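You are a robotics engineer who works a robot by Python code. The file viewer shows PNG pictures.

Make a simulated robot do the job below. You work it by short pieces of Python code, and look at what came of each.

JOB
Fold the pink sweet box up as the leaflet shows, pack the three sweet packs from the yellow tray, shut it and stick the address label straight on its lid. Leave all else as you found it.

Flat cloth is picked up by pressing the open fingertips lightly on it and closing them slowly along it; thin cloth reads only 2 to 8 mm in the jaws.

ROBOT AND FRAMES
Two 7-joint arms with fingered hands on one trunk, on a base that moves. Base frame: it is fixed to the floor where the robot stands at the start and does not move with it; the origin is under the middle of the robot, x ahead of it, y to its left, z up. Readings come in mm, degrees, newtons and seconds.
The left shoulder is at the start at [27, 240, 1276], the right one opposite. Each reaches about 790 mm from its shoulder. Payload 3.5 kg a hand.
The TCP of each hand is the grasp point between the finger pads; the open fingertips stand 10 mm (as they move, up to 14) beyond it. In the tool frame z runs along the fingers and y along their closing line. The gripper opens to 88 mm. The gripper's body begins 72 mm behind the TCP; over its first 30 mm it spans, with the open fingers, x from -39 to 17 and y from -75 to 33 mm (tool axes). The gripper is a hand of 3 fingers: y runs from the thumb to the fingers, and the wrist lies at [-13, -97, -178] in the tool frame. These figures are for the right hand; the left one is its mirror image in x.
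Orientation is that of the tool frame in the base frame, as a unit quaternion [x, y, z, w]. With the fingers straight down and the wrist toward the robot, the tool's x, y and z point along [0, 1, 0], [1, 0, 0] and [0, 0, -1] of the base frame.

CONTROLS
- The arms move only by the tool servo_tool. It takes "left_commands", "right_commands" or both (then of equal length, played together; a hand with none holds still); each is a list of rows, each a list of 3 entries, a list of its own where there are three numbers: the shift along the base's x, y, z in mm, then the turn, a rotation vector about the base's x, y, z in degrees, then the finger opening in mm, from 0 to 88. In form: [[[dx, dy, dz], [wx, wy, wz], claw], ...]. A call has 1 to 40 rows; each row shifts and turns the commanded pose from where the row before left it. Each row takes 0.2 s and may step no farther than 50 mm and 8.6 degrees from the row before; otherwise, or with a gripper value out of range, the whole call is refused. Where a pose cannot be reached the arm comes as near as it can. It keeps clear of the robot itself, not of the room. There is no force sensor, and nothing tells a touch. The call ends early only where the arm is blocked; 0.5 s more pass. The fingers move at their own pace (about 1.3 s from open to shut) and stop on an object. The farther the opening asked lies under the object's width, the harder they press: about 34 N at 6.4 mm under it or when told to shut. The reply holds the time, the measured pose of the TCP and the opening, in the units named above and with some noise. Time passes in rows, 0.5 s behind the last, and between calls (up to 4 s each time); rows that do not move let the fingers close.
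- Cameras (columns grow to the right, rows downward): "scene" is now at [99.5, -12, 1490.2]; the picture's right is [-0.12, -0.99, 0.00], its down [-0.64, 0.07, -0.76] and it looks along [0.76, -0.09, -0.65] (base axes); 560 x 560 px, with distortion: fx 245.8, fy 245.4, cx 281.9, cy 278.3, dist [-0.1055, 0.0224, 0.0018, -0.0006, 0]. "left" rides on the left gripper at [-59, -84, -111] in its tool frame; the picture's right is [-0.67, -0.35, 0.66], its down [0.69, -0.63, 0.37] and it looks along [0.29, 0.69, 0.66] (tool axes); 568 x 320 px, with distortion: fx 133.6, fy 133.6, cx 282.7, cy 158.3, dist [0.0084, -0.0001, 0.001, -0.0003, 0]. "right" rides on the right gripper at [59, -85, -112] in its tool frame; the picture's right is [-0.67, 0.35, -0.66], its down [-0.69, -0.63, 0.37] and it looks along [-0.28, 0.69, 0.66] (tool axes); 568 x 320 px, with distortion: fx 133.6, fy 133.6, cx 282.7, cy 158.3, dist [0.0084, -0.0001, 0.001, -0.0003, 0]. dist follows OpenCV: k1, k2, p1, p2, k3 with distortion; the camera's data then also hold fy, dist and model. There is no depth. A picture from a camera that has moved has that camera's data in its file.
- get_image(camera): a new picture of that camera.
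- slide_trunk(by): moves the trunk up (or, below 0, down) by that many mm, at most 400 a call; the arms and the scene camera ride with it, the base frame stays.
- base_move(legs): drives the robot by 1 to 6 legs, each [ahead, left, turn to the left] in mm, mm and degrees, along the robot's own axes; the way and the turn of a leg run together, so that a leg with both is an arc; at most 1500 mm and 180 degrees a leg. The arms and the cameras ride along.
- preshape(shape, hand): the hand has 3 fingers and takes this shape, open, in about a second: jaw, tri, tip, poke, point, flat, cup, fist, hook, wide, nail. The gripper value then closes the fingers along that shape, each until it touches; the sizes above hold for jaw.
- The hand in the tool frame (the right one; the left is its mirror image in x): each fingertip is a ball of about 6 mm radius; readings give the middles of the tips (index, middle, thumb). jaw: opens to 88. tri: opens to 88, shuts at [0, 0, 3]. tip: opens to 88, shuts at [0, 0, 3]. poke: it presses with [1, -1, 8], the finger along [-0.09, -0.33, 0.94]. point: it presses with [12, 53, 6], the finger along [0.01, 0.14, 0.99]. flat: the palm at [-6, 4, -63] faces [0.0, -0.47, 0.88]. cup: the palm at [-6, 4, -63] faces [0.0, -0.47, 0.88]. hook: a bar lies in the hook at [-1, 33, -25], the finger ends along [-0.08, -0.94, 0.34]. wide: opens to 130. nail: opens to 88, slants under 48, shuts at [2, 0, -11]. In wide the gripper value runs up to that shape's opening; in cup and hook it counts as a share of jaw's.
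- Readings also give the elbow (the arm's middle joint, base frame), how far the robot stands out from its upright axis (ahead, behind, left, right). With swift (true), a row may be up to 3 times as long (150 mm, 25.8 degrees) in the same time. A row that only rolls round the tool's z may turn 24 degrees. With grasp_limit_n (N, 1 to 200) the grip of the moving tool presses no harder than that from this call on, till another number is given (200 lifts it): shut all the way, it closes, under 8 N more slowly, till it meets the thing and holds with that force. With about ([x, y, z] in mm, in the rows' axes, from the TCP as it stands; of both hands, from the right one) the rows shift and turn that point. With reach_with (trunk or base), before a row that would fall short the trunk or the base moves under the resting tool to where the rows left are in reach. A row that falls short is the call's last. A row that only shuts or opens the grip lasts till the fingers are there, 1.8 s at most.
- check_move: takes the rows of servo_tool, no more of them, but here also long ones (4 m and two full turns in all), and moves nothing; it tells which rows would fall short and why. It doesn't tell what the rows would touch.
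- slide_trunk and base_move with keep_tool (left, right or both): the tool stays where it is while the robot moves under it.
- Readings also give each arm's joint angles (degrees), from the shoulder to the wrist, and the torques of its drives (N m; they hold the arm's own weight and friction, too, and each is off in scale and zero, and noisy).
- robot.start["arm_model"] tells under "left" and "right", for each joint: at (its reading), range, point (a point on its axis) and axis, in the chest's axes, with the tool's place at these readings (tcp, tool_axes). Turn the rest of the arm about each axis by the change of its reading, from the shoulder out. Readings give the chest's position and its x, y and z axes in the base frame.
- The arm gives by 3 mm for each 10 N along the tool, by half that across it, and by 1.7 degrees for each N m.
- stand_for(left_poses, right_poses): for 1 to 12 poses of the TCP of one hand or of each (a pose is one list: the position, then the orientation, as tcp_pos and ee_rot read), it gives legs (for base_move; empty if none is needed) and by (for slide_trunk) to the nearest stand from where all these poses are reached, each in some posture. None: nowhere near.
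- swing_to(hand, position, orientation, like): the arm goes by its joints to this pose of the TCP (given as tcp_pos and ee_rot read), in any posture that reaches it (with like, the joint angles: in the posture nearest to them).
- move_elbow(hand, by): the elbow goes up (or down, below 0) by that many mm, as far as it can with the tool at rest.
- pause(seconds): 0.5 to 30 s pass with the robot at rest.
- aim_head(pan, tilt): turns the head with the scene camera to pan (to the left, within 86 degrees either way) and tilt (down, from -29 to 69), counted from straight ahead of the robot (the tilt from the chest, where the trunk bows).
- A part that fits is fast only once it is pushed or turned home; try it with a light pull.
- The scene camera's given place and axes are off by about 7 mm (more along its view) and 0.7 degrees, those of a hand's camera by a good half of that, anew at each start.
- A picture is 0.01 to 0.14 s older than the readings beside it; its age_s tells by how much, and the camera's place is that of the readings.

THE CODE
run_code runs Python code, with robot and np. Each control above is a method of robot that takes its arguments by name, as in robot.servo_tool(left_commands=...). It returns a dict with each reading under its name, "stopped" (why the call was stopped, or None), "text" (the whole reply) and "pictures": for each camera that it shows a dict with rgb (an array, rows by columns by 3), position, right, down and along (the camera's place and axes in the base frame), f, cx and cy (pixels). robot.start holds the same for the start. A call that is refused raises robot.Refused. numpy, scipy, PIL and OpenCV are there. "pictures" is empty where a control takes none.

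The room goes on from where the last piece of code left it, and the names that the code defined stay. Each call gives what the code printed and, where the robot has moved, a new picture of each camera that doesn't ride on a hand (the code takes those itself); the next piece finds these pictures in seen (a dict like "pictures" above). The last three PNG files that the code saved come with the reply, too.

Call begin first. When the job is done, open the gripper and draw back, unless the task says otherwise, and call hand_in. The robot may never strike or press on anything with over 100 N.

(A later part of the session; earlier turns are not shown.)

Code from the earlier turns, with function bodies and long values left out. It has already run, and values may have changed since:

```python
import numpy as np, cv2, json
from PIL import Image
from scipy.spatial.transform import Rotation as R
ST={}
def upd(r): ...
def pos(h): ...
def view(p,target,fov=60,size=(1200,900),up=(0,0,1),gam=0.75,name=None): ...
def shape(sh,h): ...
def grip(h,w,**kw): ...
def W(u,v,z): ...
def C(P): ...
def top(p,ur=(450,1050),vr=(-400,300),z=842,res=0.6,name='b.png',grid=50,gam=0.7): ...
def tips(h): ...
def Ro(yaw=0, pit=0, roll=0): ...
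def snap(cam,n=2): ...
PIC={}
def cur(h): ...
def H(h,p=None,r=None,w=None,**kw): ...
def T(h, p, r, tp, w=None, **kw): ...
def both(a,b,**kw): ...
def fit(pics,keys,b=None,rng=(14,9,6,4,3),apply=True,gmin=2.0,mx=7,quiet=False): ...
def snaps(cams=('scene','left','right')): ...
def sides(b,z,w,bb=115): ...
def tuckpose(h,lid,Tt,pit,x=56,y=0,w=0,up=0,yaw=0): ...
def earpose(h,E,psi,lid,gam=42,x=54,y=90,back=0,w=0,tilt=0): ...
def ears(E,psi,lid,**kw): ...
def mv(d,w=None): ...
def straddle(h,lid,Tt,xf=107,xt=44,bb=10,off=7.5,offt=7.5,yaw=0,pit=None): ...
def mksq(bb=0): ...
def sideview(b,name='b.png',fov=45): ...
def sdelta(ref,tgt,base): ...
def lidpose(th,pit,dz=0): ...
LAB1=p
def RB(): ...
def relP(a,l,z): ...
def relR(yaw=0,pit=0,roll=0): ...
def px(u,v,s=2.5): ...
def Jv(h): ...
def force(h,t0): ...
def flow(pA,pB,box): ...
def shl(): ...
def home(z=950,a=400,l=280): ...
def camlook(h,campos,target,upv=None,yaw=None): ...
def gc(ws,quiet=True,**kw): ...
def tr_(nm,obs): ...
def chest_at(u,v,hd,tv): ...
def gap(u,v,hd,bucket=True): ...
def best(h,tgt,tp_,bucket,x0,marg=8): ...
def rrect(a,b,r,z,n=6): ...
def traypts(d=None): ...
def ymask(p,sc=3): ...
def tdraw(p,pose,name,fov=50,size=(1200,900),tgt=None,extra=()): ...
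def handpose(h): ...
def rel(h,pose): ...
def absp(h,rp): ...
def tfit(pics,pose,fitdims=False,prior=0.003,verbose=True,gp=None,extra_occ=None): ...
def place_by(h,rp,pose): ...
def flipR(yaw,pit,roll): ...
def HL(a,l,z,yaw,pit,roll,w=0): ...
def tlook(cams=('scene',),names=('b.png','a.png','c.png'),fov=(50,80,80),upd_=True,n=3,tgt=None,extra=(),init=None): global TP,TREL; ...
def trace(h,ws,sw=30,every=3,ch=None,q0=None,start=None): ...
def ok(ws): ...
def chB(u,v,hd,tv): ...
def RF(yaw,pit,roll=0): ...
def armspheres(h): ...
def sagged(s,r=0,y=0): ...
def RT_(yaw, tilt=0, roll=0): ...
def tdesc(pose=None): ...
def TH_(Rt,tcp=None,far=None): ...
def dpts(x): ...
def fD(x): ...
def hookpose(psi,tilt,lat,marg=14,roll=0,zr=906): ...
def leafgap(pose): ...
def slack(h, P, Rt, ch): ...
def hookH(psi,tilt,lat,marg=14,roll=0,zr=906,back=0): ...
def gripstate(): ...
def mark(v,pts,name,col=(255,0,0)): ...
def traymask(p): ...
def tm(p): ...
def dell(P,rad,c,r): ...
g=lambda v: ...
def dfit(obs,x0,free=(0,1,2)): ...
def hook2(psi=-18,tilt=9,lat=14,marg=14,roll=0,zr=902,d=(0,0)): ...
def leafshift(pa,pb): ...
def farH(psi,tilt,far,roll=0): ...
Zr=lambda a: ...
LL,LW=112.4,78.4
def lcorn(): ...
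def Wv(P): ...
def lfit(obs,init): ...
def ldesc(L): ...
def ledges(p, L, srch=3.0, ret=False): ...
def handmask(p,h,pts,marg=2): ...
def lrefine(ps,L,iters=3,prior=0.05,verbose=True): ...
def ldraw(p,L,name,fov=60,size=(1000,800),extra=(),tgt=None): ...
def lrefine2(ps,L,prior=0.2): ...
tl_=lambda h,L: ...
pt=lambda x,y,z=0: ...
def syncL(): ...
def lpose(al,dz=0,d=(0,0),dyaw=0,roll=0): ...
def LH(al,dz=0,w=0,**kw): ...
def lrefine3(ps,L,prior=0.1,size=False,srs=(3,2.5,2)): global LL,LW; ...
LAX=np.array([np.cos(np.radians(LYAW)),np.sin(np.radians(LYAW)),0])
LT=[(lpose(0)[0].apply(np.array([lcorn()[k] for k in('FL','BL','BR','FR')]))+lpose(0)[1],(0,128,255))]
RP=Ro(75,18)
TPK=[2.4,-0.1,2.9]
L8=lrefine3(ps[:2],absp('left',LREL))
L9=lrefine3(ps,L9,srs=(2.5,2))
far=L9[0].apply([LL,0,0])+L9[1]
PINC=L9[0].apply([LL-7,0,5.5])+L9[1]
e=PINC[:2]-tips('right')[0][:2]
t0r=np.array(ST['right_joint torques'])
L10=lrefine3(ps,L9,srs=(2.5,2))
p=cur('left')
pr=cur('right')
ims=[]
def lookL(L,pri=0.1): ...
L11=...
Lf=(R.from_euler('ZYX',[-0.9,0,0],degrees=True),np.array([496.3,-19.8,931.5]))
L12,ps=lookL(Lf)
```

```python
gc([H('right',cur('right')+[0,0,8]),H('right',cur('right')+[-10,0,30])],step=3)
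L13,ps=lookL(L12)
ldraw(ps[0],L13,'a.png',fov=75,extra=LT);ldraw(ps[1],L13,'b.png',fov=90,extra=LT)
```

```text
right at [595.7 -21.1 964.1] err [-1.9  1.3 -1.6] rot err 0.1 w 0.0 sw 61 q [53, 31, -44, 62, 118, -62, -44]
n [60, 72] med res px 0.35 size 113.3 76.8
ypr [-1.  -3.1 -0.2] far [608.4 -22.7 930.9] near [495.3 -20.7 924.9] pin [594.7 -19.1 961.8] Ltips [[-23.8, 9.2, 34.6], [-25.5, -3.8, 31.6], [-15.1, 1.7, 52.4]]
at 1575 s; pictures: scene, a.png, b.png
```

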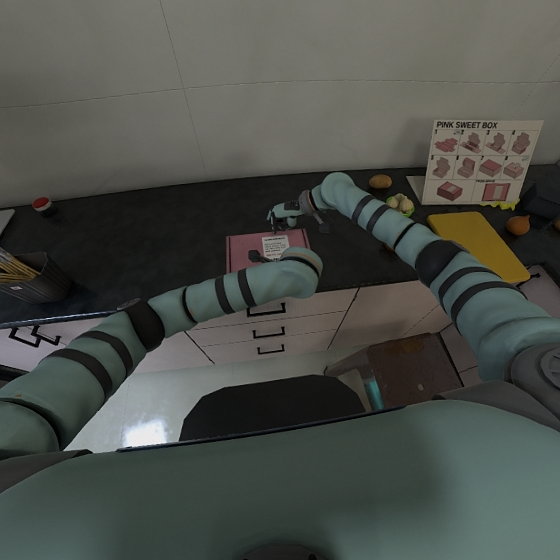

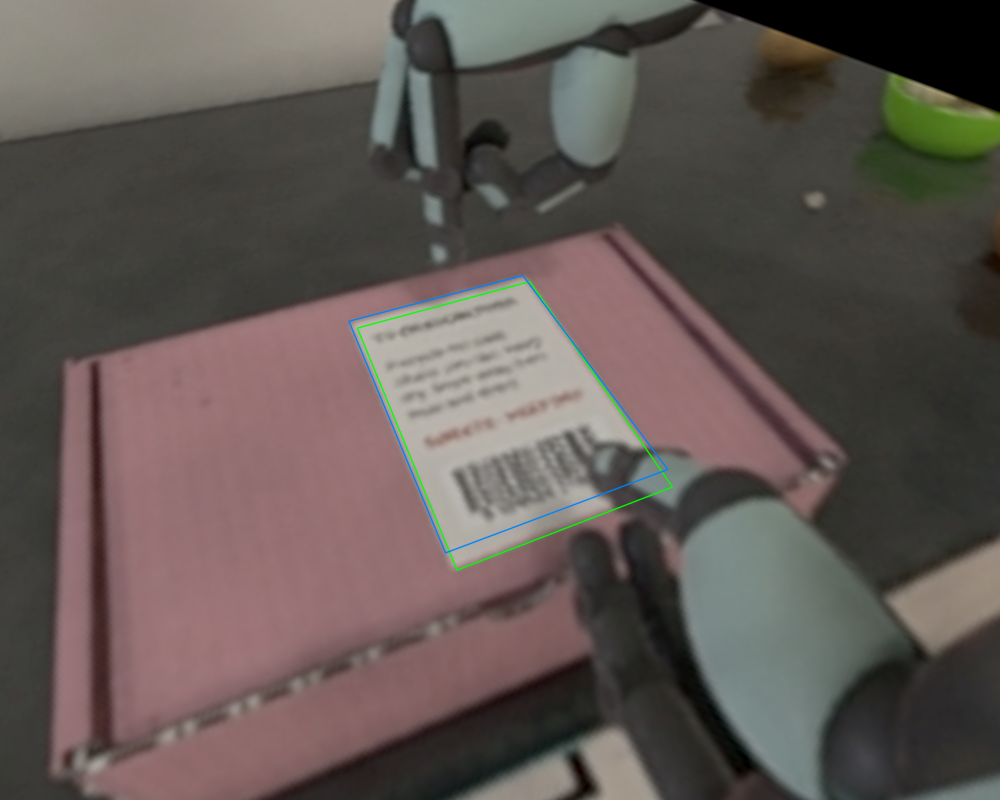

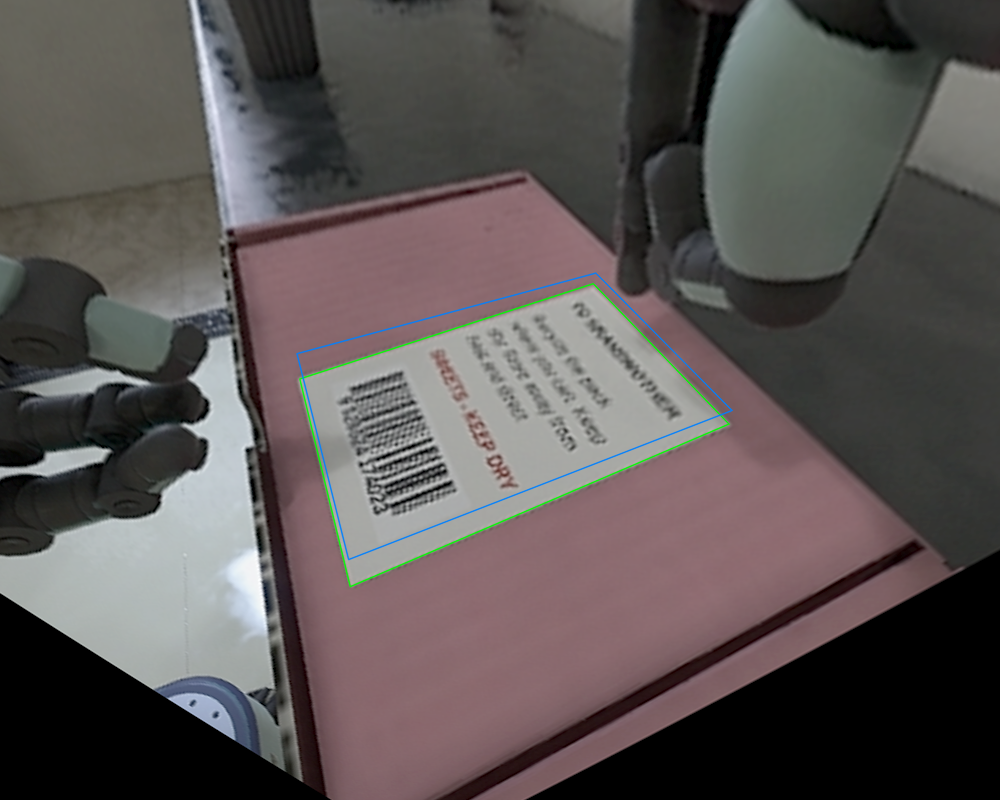

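```python
PRE={k:dict(v) for k,v in PIC.items()}
def labocc(p,L): 
    p=dict(p);p['occ']=list(p['occ'])+[(np.array([L[0].apply([x,y,0])+L[1] for x in np.linspace(0,LL,12) for y in np.linspace(-LW/2,LW/2,9)]),np.full(108,6.))];return p
b0=fit([labocc(PRE[c],L8) for c in('left','right')],['u','v','yaw','lid','F','B'],rng=(4,3,3),apply=False)
ps=snaps(('left','right','scene'))
b1=fit([labocc(p,L13) for p in ps[:2]],['u','v','yaw','lid','F','B'],rng=(4,3,3),apply=False)
va=view(PRE['left'],Wv(np.array([490,70,930.])),fov=50,size=(700,560));vb=view(ps[0],Wv(np.array([490,70,930.])),fov=50,size=(700,560))
vc=view(PRE['right'],Wv(np.array([490,-70,930.])),fov=60,size=(700,560));vd=view(ps[1],Wv(np.array([490,-70,930.])),fov=60,size=(700,560))
Image.fromarray(np.vstack([np.hstack([va['rgb'],vb['rgb']]),np.hstack([vc['rgb'],vd['rgb']])])).save('a.png')
print(C(PRE['right']['position']),C(ps[1]['position']))
```

```text
fit {'u': 553.0, 'v': 2.4, 'yaw': -0.8, 'lid': 89.1, 'F': 92.2, 'B': 89.9} med res 0.60 n 350
fit {'u': 553.7, 'v': 0.5, 'yaw': -1.0, 'lid': 88.2, 'F': 91.5, 'B': 91.1} med res 0.65 n 445
[ 518.9 -116.8 1061.9] [ 507.8 -117.1 1045.1]
at 1575 s; pictures: a.png
```

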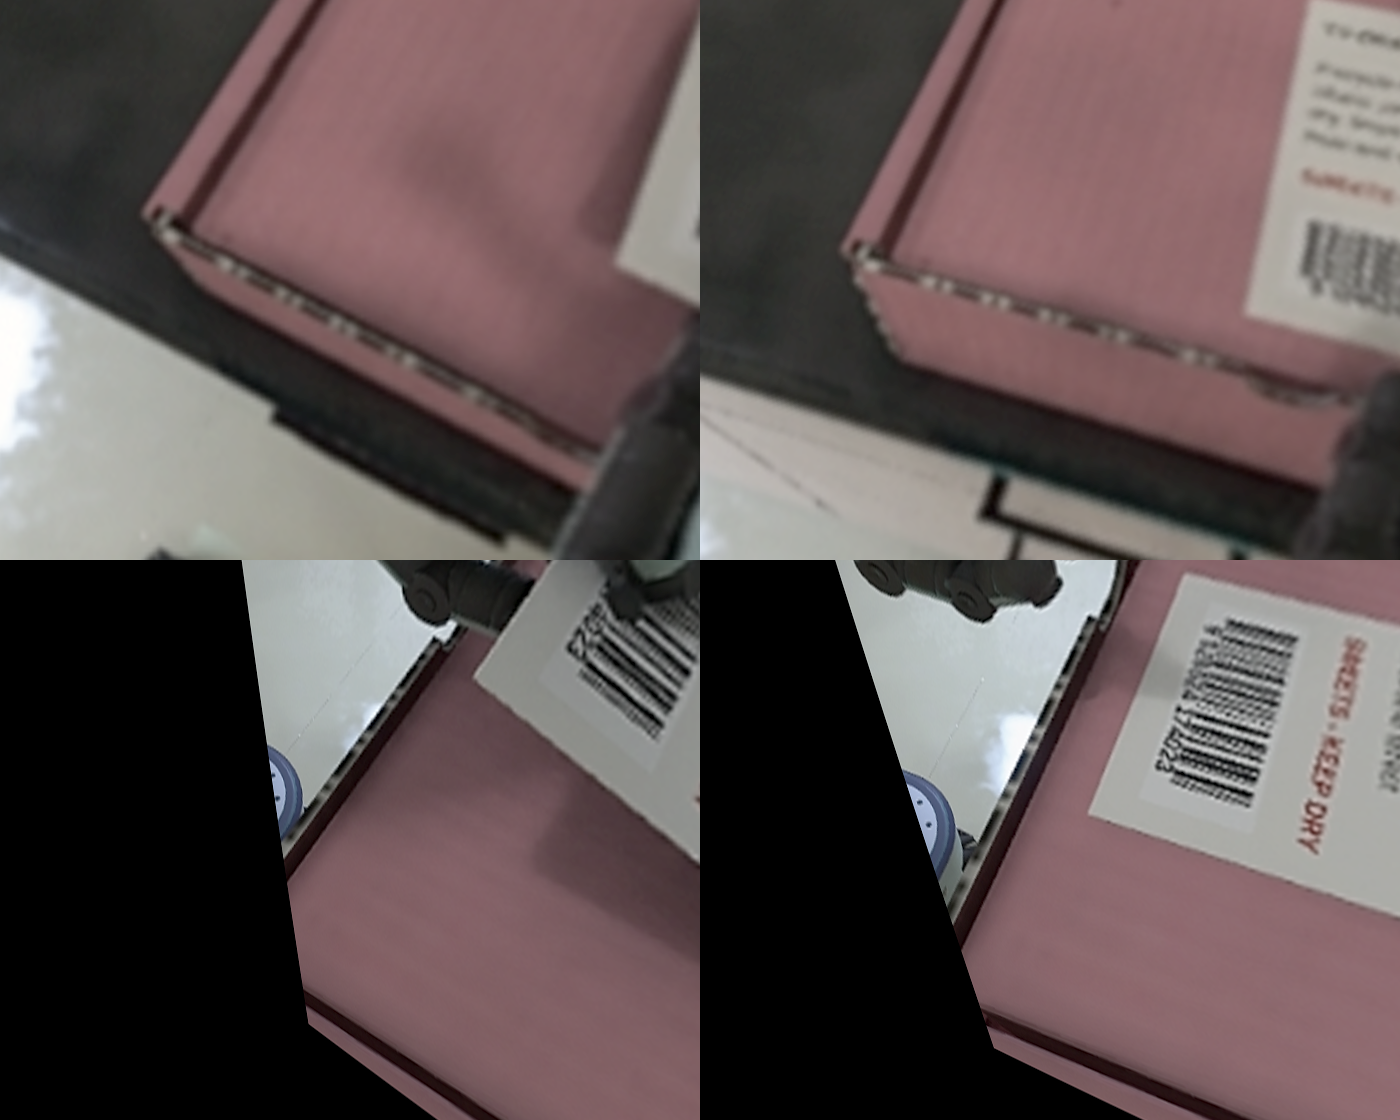

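```python
gc([H('left',cur('left')+[-25,25,30])],step=15,verbose=False)
def press(x,y,L,Fmax=8,sink=4,hold=1.0):
    c=L[0].apply([x,y,5])+L[1]
    gc([T('right',c+[0,0,14],RP,TPK)],step=15,verbose=False)
    gc([H('right',cur('right')+np.r_[c[:2]-tips('right')[0][:2],-10])],step=4,verbose=False)
    t0=np.array(ST['right_joint torques']);log=[]
    for i in range(12):
        gc([H('right',cur('right')+[0,0,-1.5])],step=2,verbose=False)
        f=force('right',t0);tz=tips('right')[0][2];log.append((round(float(tz),1),round(float(f[2]),1),round(float(C(pos('right'))[2]-cur('right')[2]),1)))
        if abs(f[2])>Fmax or tz<c[2]-sink: break
    print((x,y),'expected %.1f'%c[2],log)
    if hold: upd(robot.pause(seconds=hold))
press(LL/2,0,L12)
L14,ps=lookL(L13)
ldraw(ps[0],L14,'a.png',fov=75,extra=LT);ldraw(ps[1],L14,'b.png',fov=90,extra=LT)
```

```text
(np.float64(56.630124131958404), 0) expected 934.0 [(936.0, -0.2, -1.0), (935.2, -0.4, -0.3), (934.3, -0.5, 0.3), (934.0, -3.6, 1.5), (933.8, -8.4, 2.9)]
n [41, 49] med res px 0.12 size 113.3 76.8
ypr [-0.8 -2.5 -0.3] far [609.9 -22.3 931. ] near [496.8 -20.7 926. ] pin [551.7 -19.8 933.8] Ltips [[-50.4, 33.1, 64.2], [-52.1, 20.2, 61.2], [-42.0, 25.5, 82.1]]
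at 1582 s; pictures: scene, a.png, b.png
```

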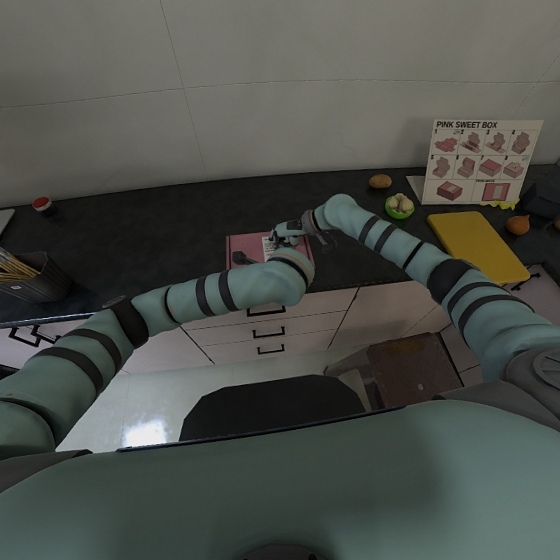

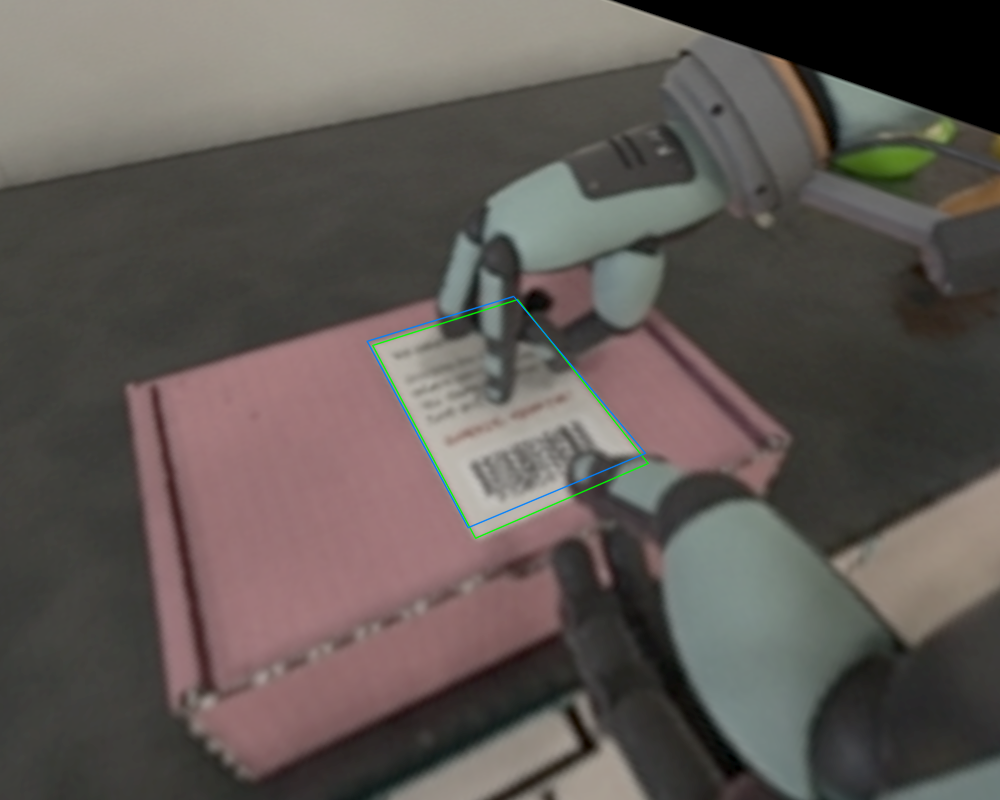

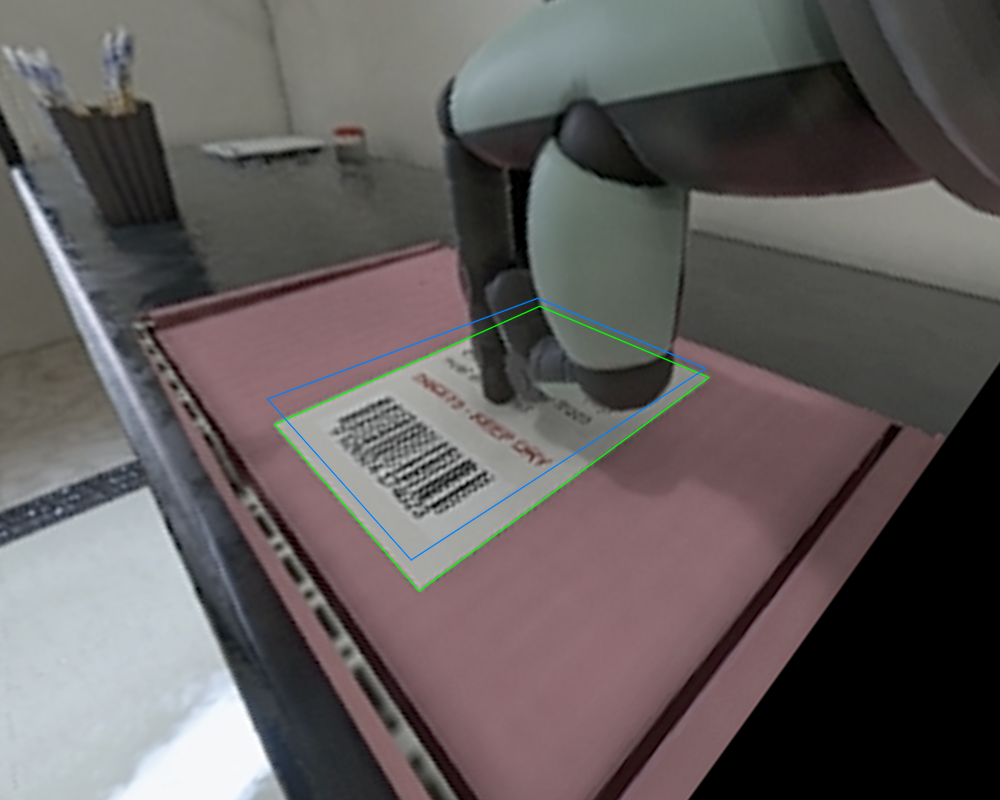

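```python
gc([H('right',cur('right')+[0,0,-2])],step=1,verbose=False);print(tips('right')[0],force('right',t0r).round(1));upd(robot.pause(seconds=1.5))
gc([H('right',cur('right')+[0,0,14])],step=4,verbose=False)
gc([H('left',(430,110,1010),RF(-30,70),20)],step=20)
for x,y in ((LL-14,24),(LL-14,-24),(14,-24),(14,24)):
    press(x,y,L14,Fmax=8,hold=0.7)
    gc([H('right',cur('right')+[0,0,14])],step=4,verbose=False)
gc([T('right',np.array([575,-30,990.]),RP,TPK)],step=15,verbose=False)
L15,ps=lookL(L14)
ldraw(ps[0],L15,'a.png',fov=60,extra=LT);ldraw(ps[1],L15,'b.png',fov=90,extra=LT)
```

```text
[551.9 -20.1 933.9] [ -0.1   0.2 -10.3]
left at [ 429.1  110.7 1012.5] err [-0.9  0.7  2.5] rot err 0.3 w 18.1 sw 64 q [42, 43, -57, 133, 64, -102, -94]
(np.float64(99.26024826391681), 24) expected 935.3 [(936.3, -0.5, -1.4), (934.9, -0.2, -1.3), (935.3, -1.6, 0.6), (936.3, -3.9, 1.9), (936.7, -5.5, 3.4), (936.5, -9.7, 5.9)]
(np.float64(99.26024826391681), -24) expected 935.5 [(938.6, 0.1, 0.2), (937.2, -0.3, 0.3), (935.8, -0.6, 0.4), (935.6, -3.8, 1.7), (935.5, -6.7, 2.9), (935.9, -8.9, 4.5)]
(14, -24) expected 931.8 [(933.4, -0.8, -0.9), (933.5, -1.6, 0.7), (933.2, -3.7, 1.9), (933.0, -6.5, 3.2), (931.5, -7.5, 3.2), (932.2, -9.8, 4.2)]
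(14, 24) expected 931.5 [(933.3, 0.3, -0.3), (930.8, -0.0, -1.3), (930.5, -2.9, -0.1), (930.3, -6.4, 1.2), (933.2, -6.5, 4.6), (933.0, -10.8, 5.9)]
n [72, 72] med res px 0.25 size 113.3 76.8
ypr [-0.8 -3.1  0. ] far [608.4 -21.8 931.1] near [495.4 -20.2 925. ] pin [572.5 -30.6 991.4] Ltips [[-65.1, 135.4, 74.6], [-72.6, 122.9, 74.2], [-57.4, 125.7, 103.9]]
at 1618 s; pictures: scene, a.png, b.png
```

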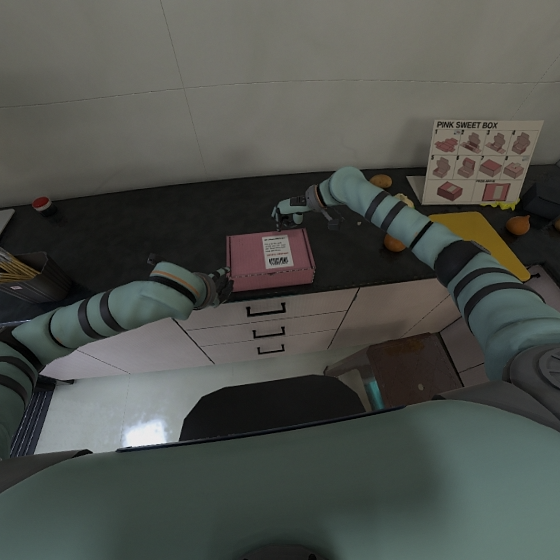

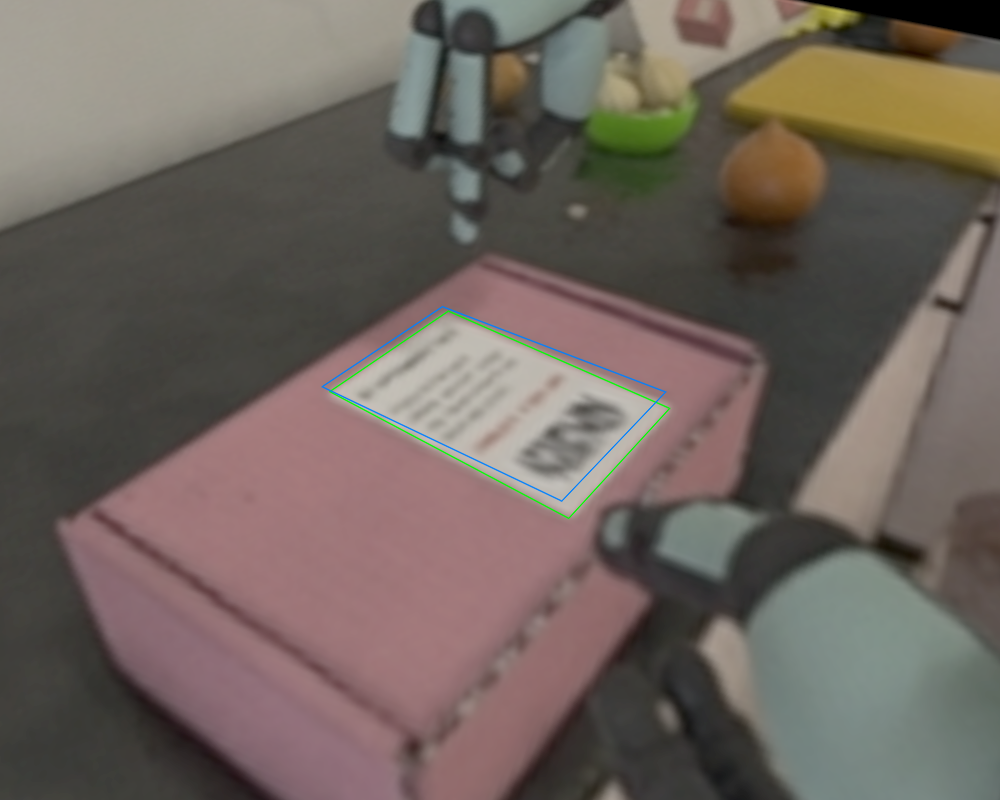

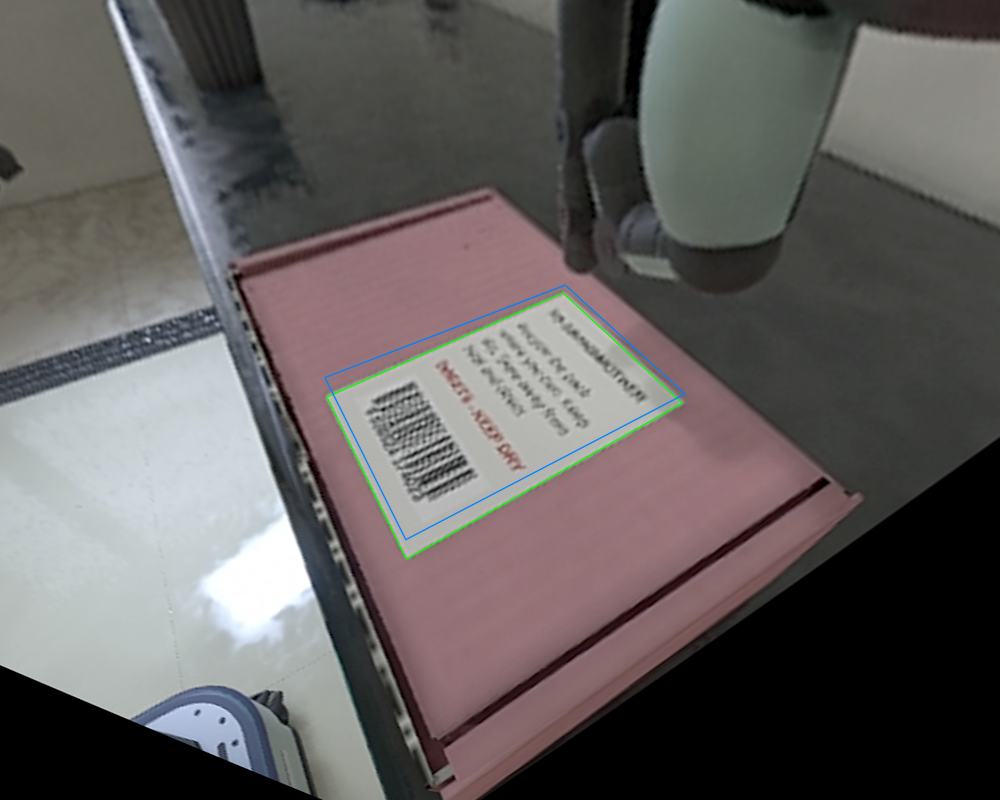

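```python
A0=snap('left',4);S0=snap('scene',4)
press(LL/2,-10,L14,Fmax=1.8,hold=0)
p=cur('right');t0=np.array(ST['right_joint torques'])
for k in (3,6,9,12):
    gc([H('right',p+[0,k,0])],step=1.5,verbose=False);print(k,tips('right')[0].round(1),force('right',t0).round(1))
gc([H('right',cur('right')+[0,0,14])],step=4,verbose=False)
gc([T('right',np.array([575,-30,990.]),RP,TPK)],step=15,verbose=False)
A1=snap('left',4);S1=snap('scene',4)
L16,ps=lookL(L15)
g=lambda p,**k:cv2.cvtColor(top(p,(460,650),(-130,135),z=929,res=0.25,name=None,grid=1000),cv2.COLOR_RGB2GRAY)
Image.fromarray(np.dstack([g(A0),g(A1),g(A1)])).save('a.png')
Image.fromarray(np.dstack([g(S0),g(S1),g(S1)])).save('b.png')
```

```text
(np.float64(56.630124131958404), -10) expected 933.6 [(937.0, -0.8, 0.0), (936.4, -0.3, 0.9), (936.3, -0.5, 2.3), (934.8, -3.3, 2.3)]
3 [551.6 -29.8 934. ] [-0.7  0.3  0. ]
6 [551.8 -25.7 933.5] [ 1.2  1.2 -1.4]
9 [551.3 -23.3 933.6] [ 0.3  0.6 -0.9]
12 [554.3 -20.9 934.7] [ 0.4  1.8 -1.5]
n [72, 72] med res px 0.16 size 113.3 76.8
ypr [-0.7 -2.5 -0.3] far [609.8 -21.  930.7] near [496.7 -19.6 925.8] pin [573.  -32.9 991.7] Ltips [[-66.9, 134.6, 73.9], [-74.5, 122.1, 73.4], [-59.5, 124.7, 103.2]]
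at 1628 s; pictures: scene, a.png, b.png
```

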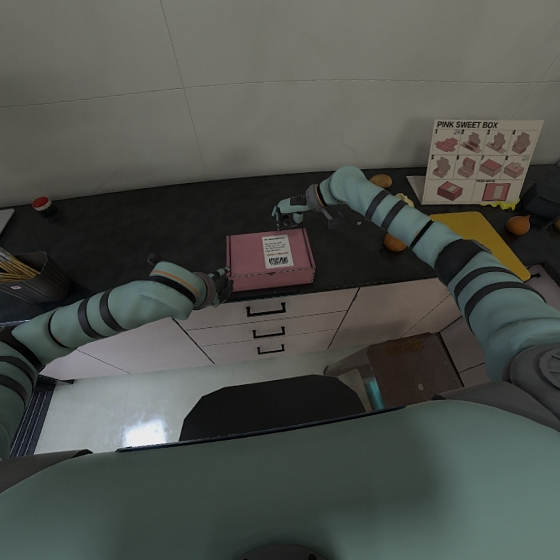

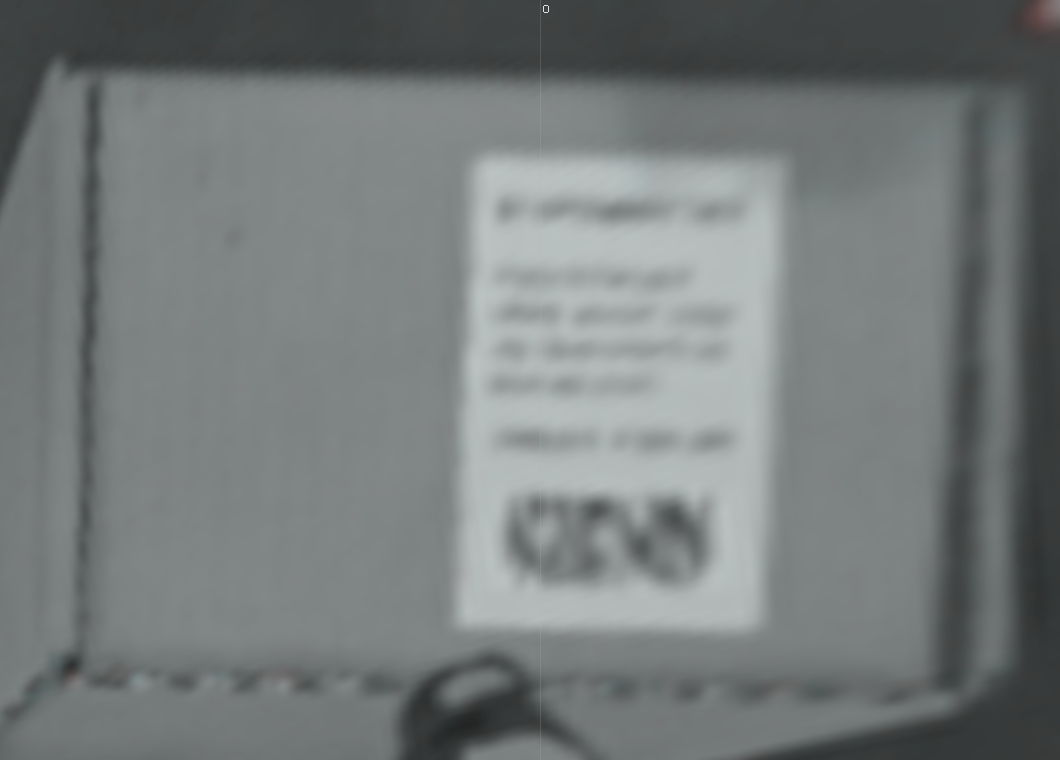

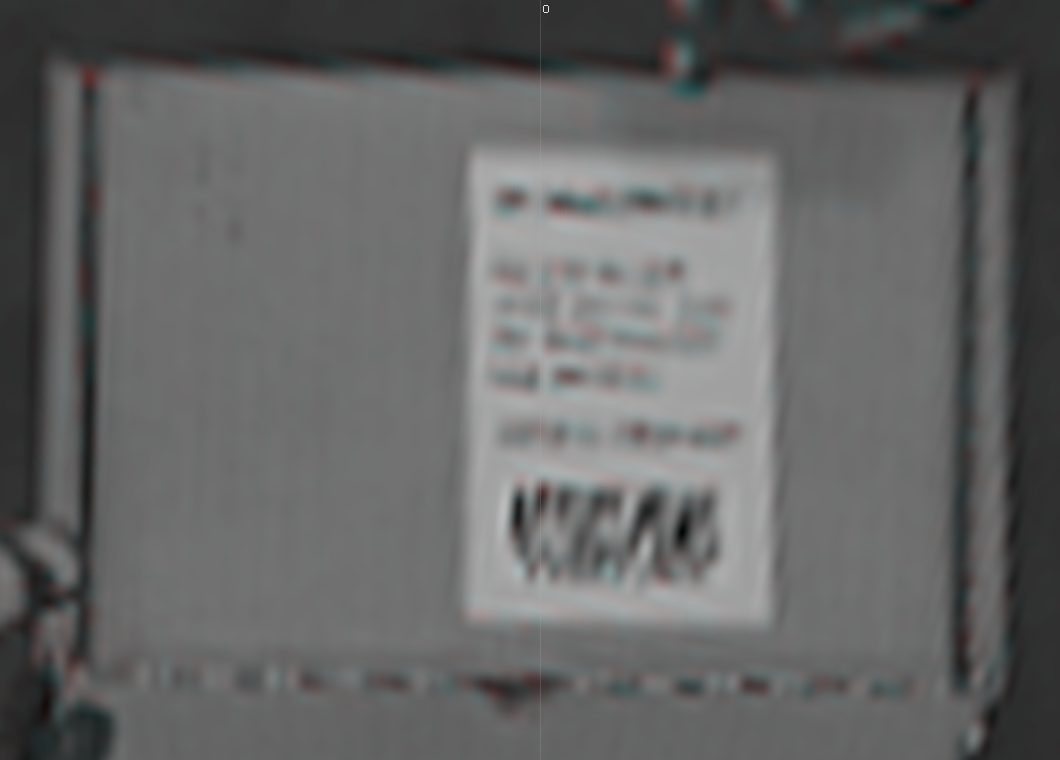

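```python
gc([both(H('right',(560,-220,1120),Ro(30,30)),H('left',(480,260,1120),RF(-20,85),20))],step=30)
shape('jaw','right');grip('right',20)
gc([H('right',(470,-330,1000),Ro(10,40),20)],step=30)
upd(robot.aim_head(pan=-50,tilt=25))
N1=snap('scene',5)
va=view(LAB1,W(800,-900,920),fov=30,size=(700,700),gam=0.6);vb=view(N1,W(800,-900,920),fov=30,size=(700,700),gam=0.6)
Image.fromarray(np.hstack([va['rgb'],vb['rgb']])).save('a.png')
va=view(LAB1,W(780,-1020,890),fov=13,size=(700,700),gam=0.6);vb=view(N1,W(780,-1020,890),fov=13,size=(700,700),gam=0.6)
Image.fromarray(np.hstack([va['rgb'],vb['rgb']])).save('b.png')
print(C(LAB1['position']),C(N1['position']))
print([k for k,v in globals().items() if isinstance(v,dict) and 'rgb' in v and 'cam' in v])
```

```text
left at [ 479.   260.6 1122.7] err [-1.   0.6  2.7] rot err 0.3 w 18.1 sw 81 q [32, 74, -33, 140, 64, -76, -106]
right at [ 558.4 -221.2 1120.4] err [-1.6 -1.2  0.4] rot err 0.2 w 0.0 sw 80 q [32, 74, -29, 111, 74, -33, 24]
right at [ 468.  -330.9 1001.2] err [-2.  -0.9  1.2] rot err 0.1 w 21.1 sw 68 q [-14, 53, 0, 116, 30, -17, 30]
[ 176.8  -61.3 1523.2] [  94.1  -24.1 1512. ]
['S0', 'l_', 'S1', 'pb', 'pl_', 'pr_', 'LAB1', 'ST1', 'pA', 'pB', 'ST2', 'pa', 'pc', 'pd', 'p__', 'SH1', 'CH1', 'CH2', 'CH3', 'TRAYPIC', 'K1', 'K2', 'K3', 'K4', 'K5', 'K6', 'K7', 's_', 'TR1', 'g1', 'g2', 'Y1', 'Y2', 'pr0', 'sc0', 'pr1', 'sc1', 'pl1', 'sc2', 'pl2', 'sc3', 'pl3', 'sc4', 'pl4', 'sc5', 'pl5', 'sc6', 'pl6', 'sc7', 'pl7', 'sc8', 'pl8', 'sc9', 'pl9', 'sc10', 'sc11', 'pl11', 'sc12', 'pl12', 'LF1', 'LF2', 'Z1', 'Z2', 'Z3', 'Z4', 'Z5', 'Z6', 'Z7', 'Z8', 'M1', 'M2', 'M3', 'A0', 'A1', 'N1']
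at 1636 s; pictures: scene, a.png, b.png
```

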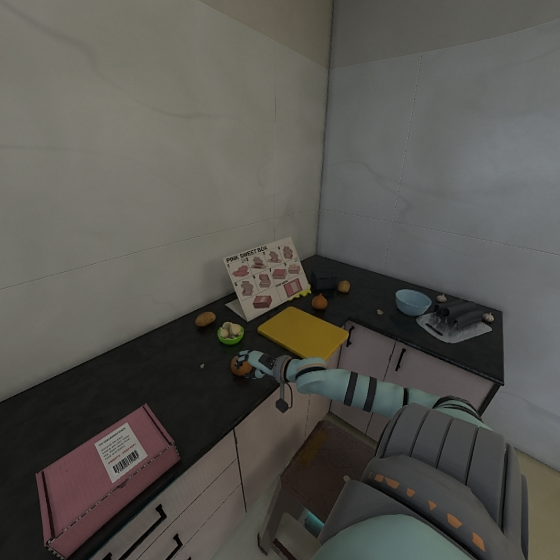

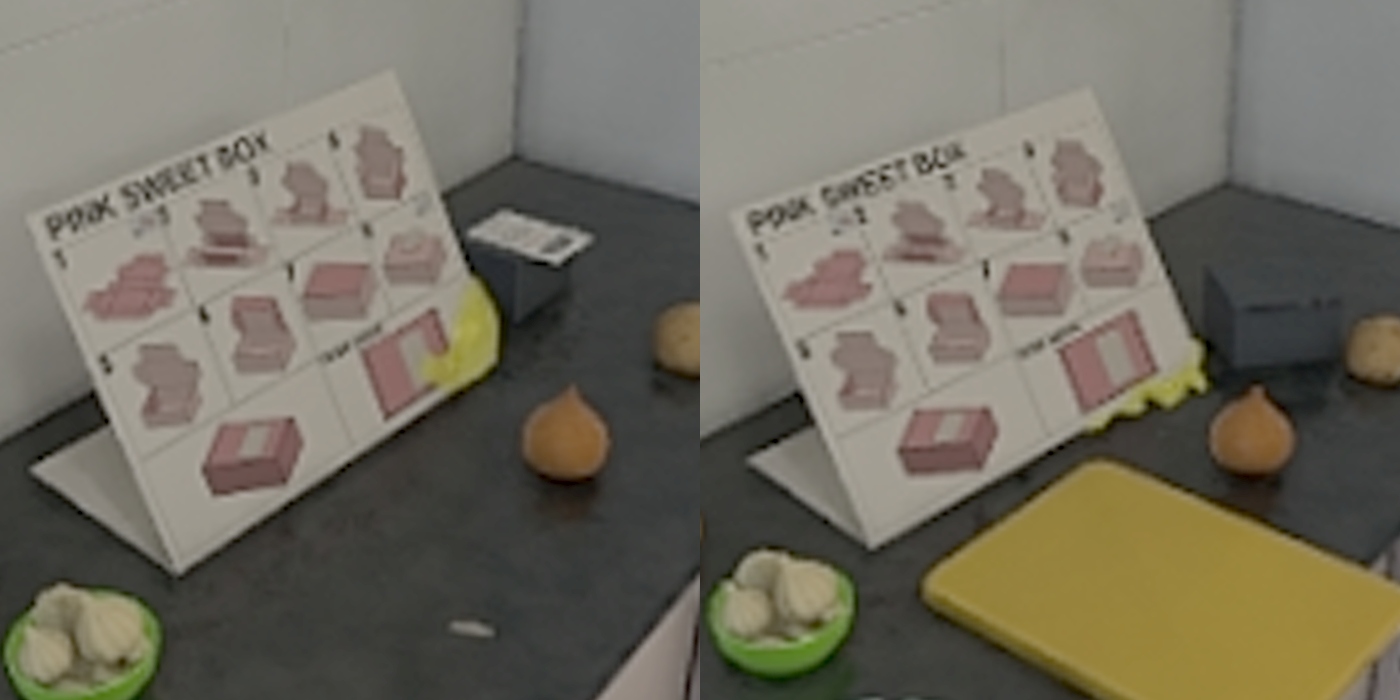

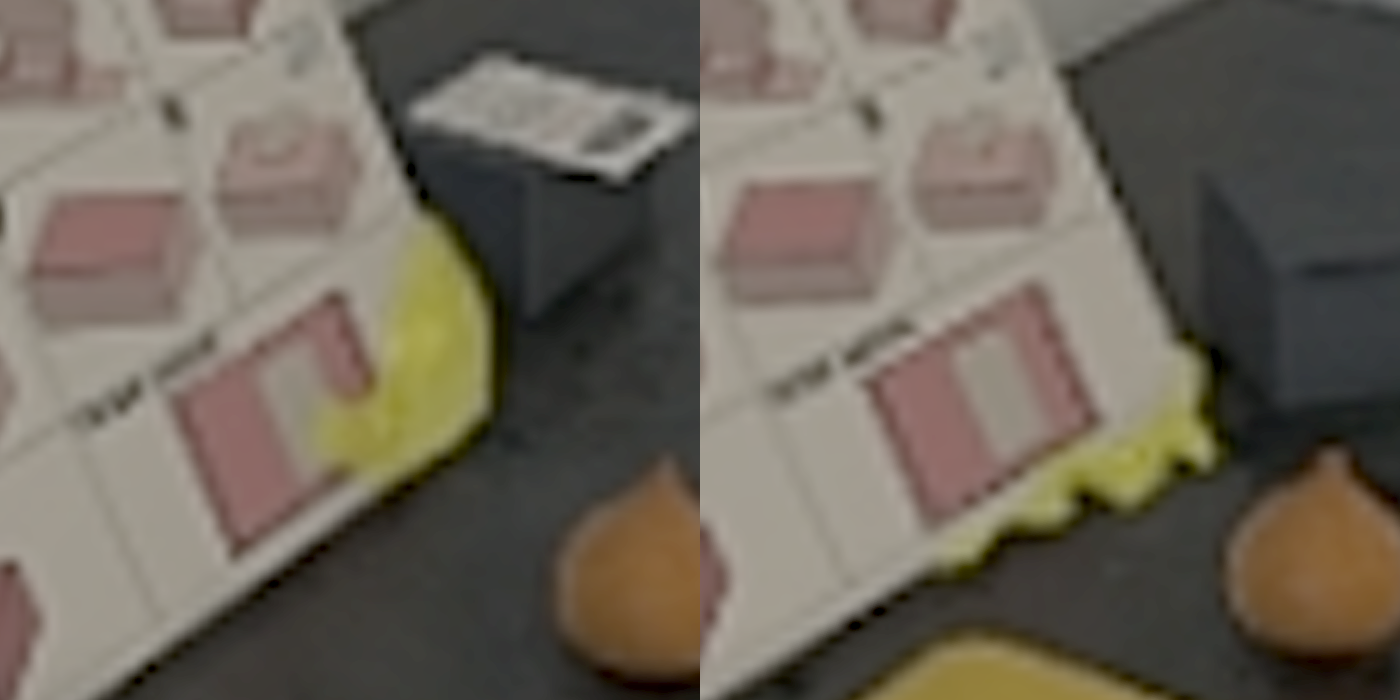

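```python
def bagv(p,size=(460,400),half=130,c=(770,-1010,890)):
    d=np.linalg.norm(W(*c)-p['position']);v=view(p,W(*c),fov=2*np.degrees(np.arctan(half/d)),size=size,gam=0.8);return v
names=['ST2','K1','K2','K3','K4','K5','K6','K7','g1','g2','Y1','Y2']
ims=[]
for n in names:
    p=globals()[n];im=bagv(p)['rgb'].copy();cv2.putText(im,n+' '+str(C(p['position']).round().astype(int).tolist()),(5,15),0,0.5,(255,0,0),1);ims.append(im)
Image.fromarray(np.vstack([np.hstack(ims[i:i+3]) for i in (0,3)])).save('a.png')
Image.fromarray(np.vstack([np.hstack(ims[i:i+3]) for i in (6,9)])).save('b.png')
ims=[]
for n in ['pl3','pl6','pl9','pl12','LF1','M1']:
    p=globals()[n];im=bagv(p)['rgb'].copy();cv2.putText(im,n+' '+str(C(p['position']).round().astype(int).tolist()),(5,15),0,0.5,(255,0,0),1);ims.append(im)
Image.fromarray(np.vstack([np.hstack(ims[i:i+3]) for i in (0,3)])).save('c.png')
```

```text
at 1636 s; pictures: a.png, b.png, c.png
```

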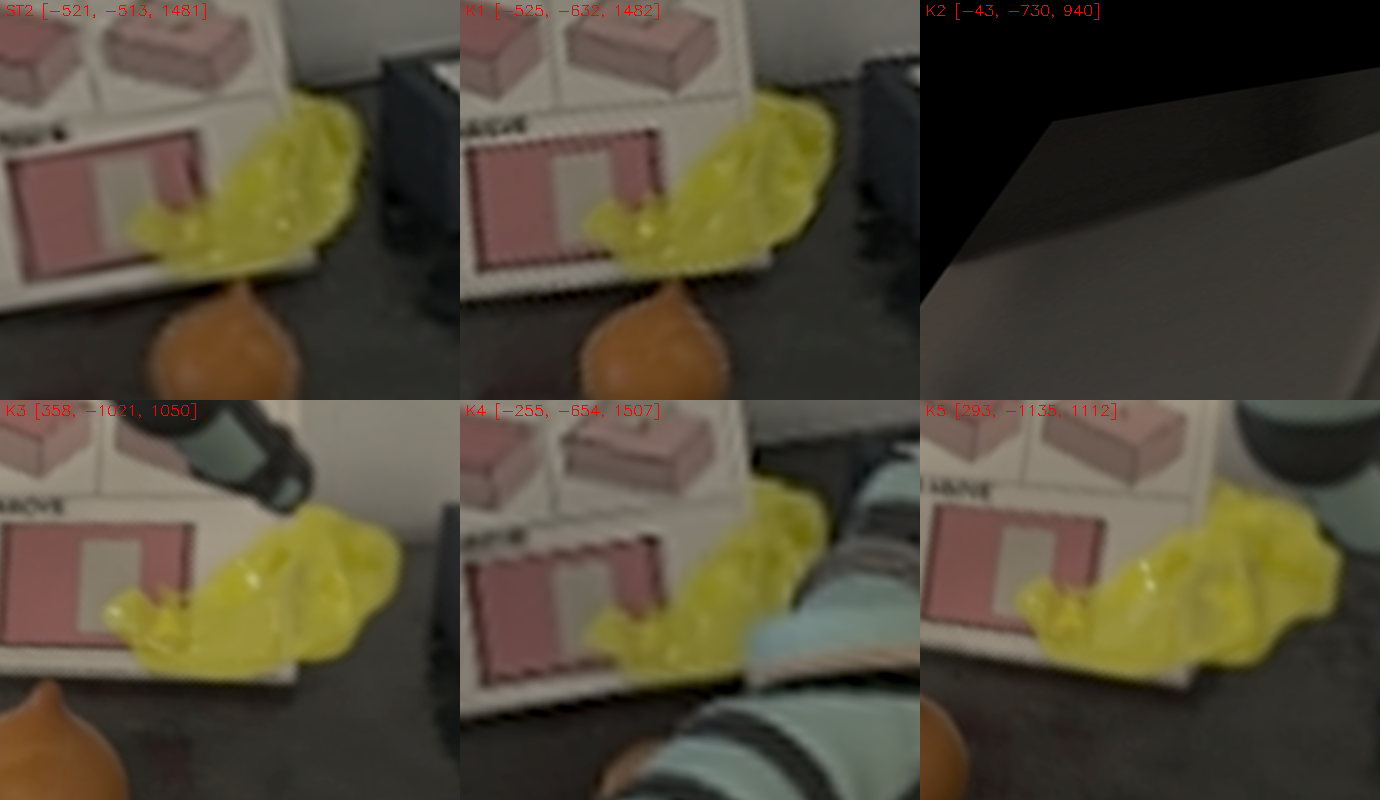

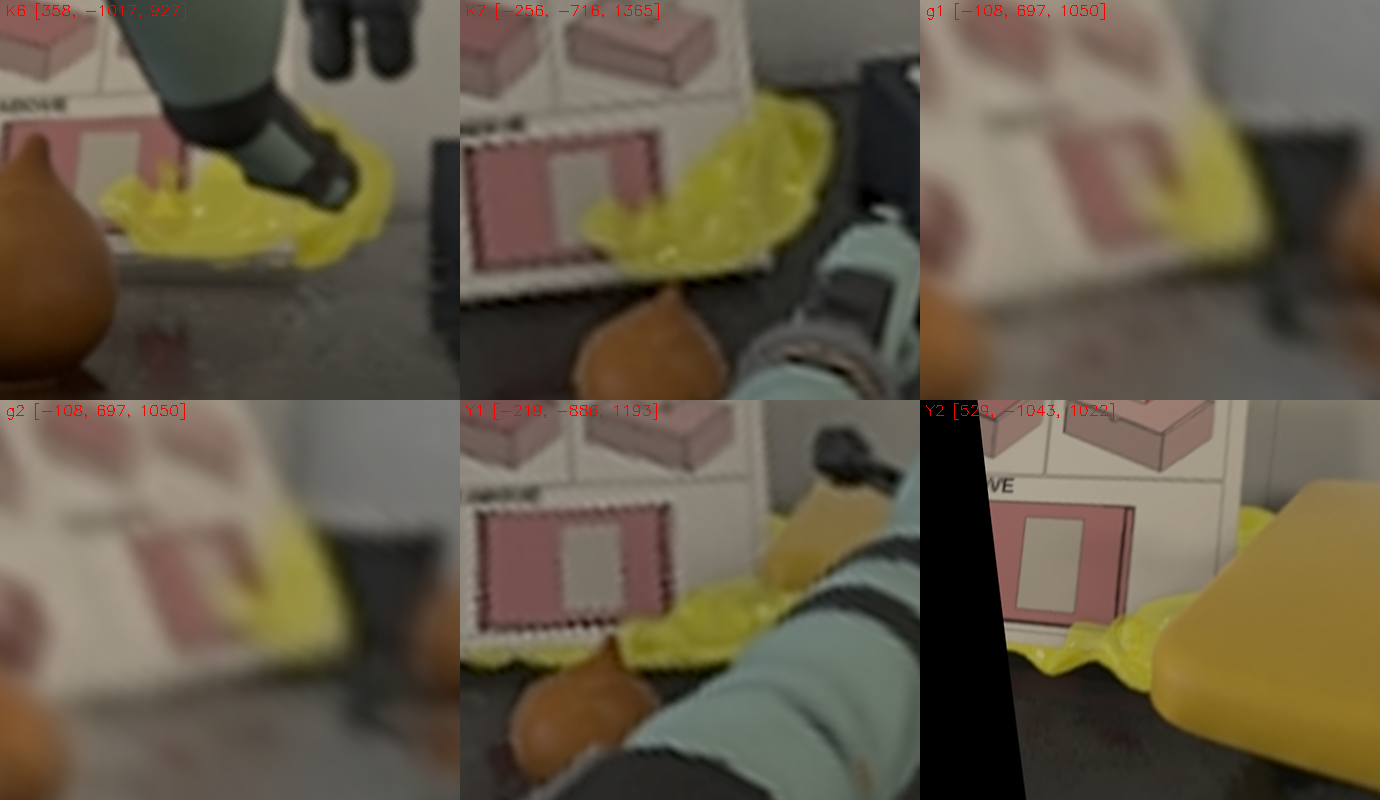

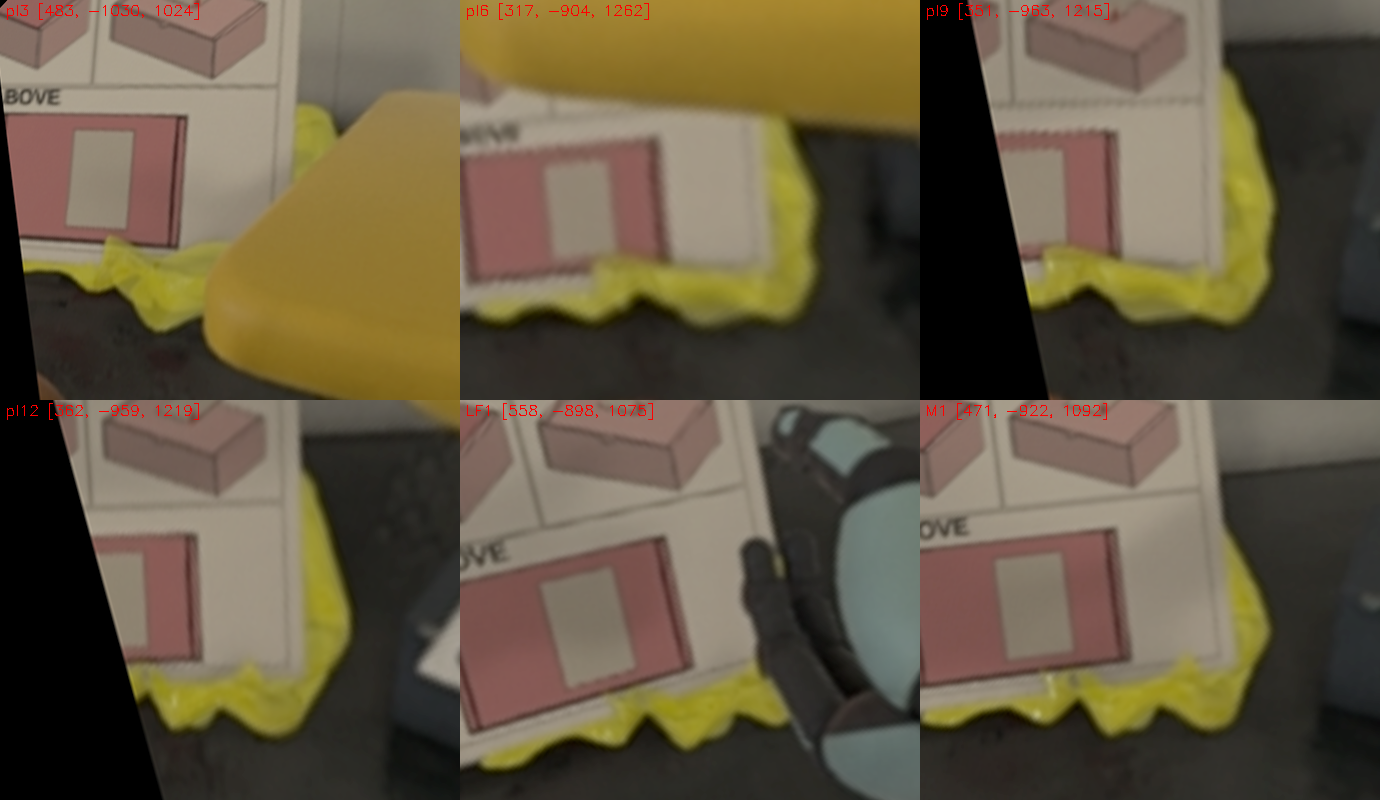

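```python
def enh(im):
    f=im.astype(np.float32);y=(f[...,1]-f[...,2])>35
    out=f.copy()
    if y.sum()>100:
        for c in range(3):
            lo,hi=np.percentile(f[...,c][y],[1,99.5]);out[...,c]=np.where(y,np.clip((f[...,c]-lo)/(hi-lo)*200+30,0,255),f[...,c]*0.7)
    return out.astype(np.uint8)
BV={}
def sheet(ns,name,half=125,c=(760,-1000,885)):
    ims=[]
    for n in ns:
        p=globals()[n];BV[n]=bagv(p,(700,460),half,c);im=enh(BV[n]['rgb']);cv2.putText(im,n+' '+str(C(p['position']).round().astype(int).tolist()),(5,15),0,0.5,(255,0,0),1);ims.append(im)
    Image.fromarray(np.vstack([np.hstack(ims[i:i+2]) for i in range(0,len(ims),2)])).save(name)
sheet(['K3','K5','K6','Y2'],'a.png');sheet(['pl1','pl3','pl4','pl8'],'b.png');sheet(['pl11','LF1','Z1','Z2'],'c.png')
```

```text
at 1636 s; pictures: a.png, b.png, c.png
```

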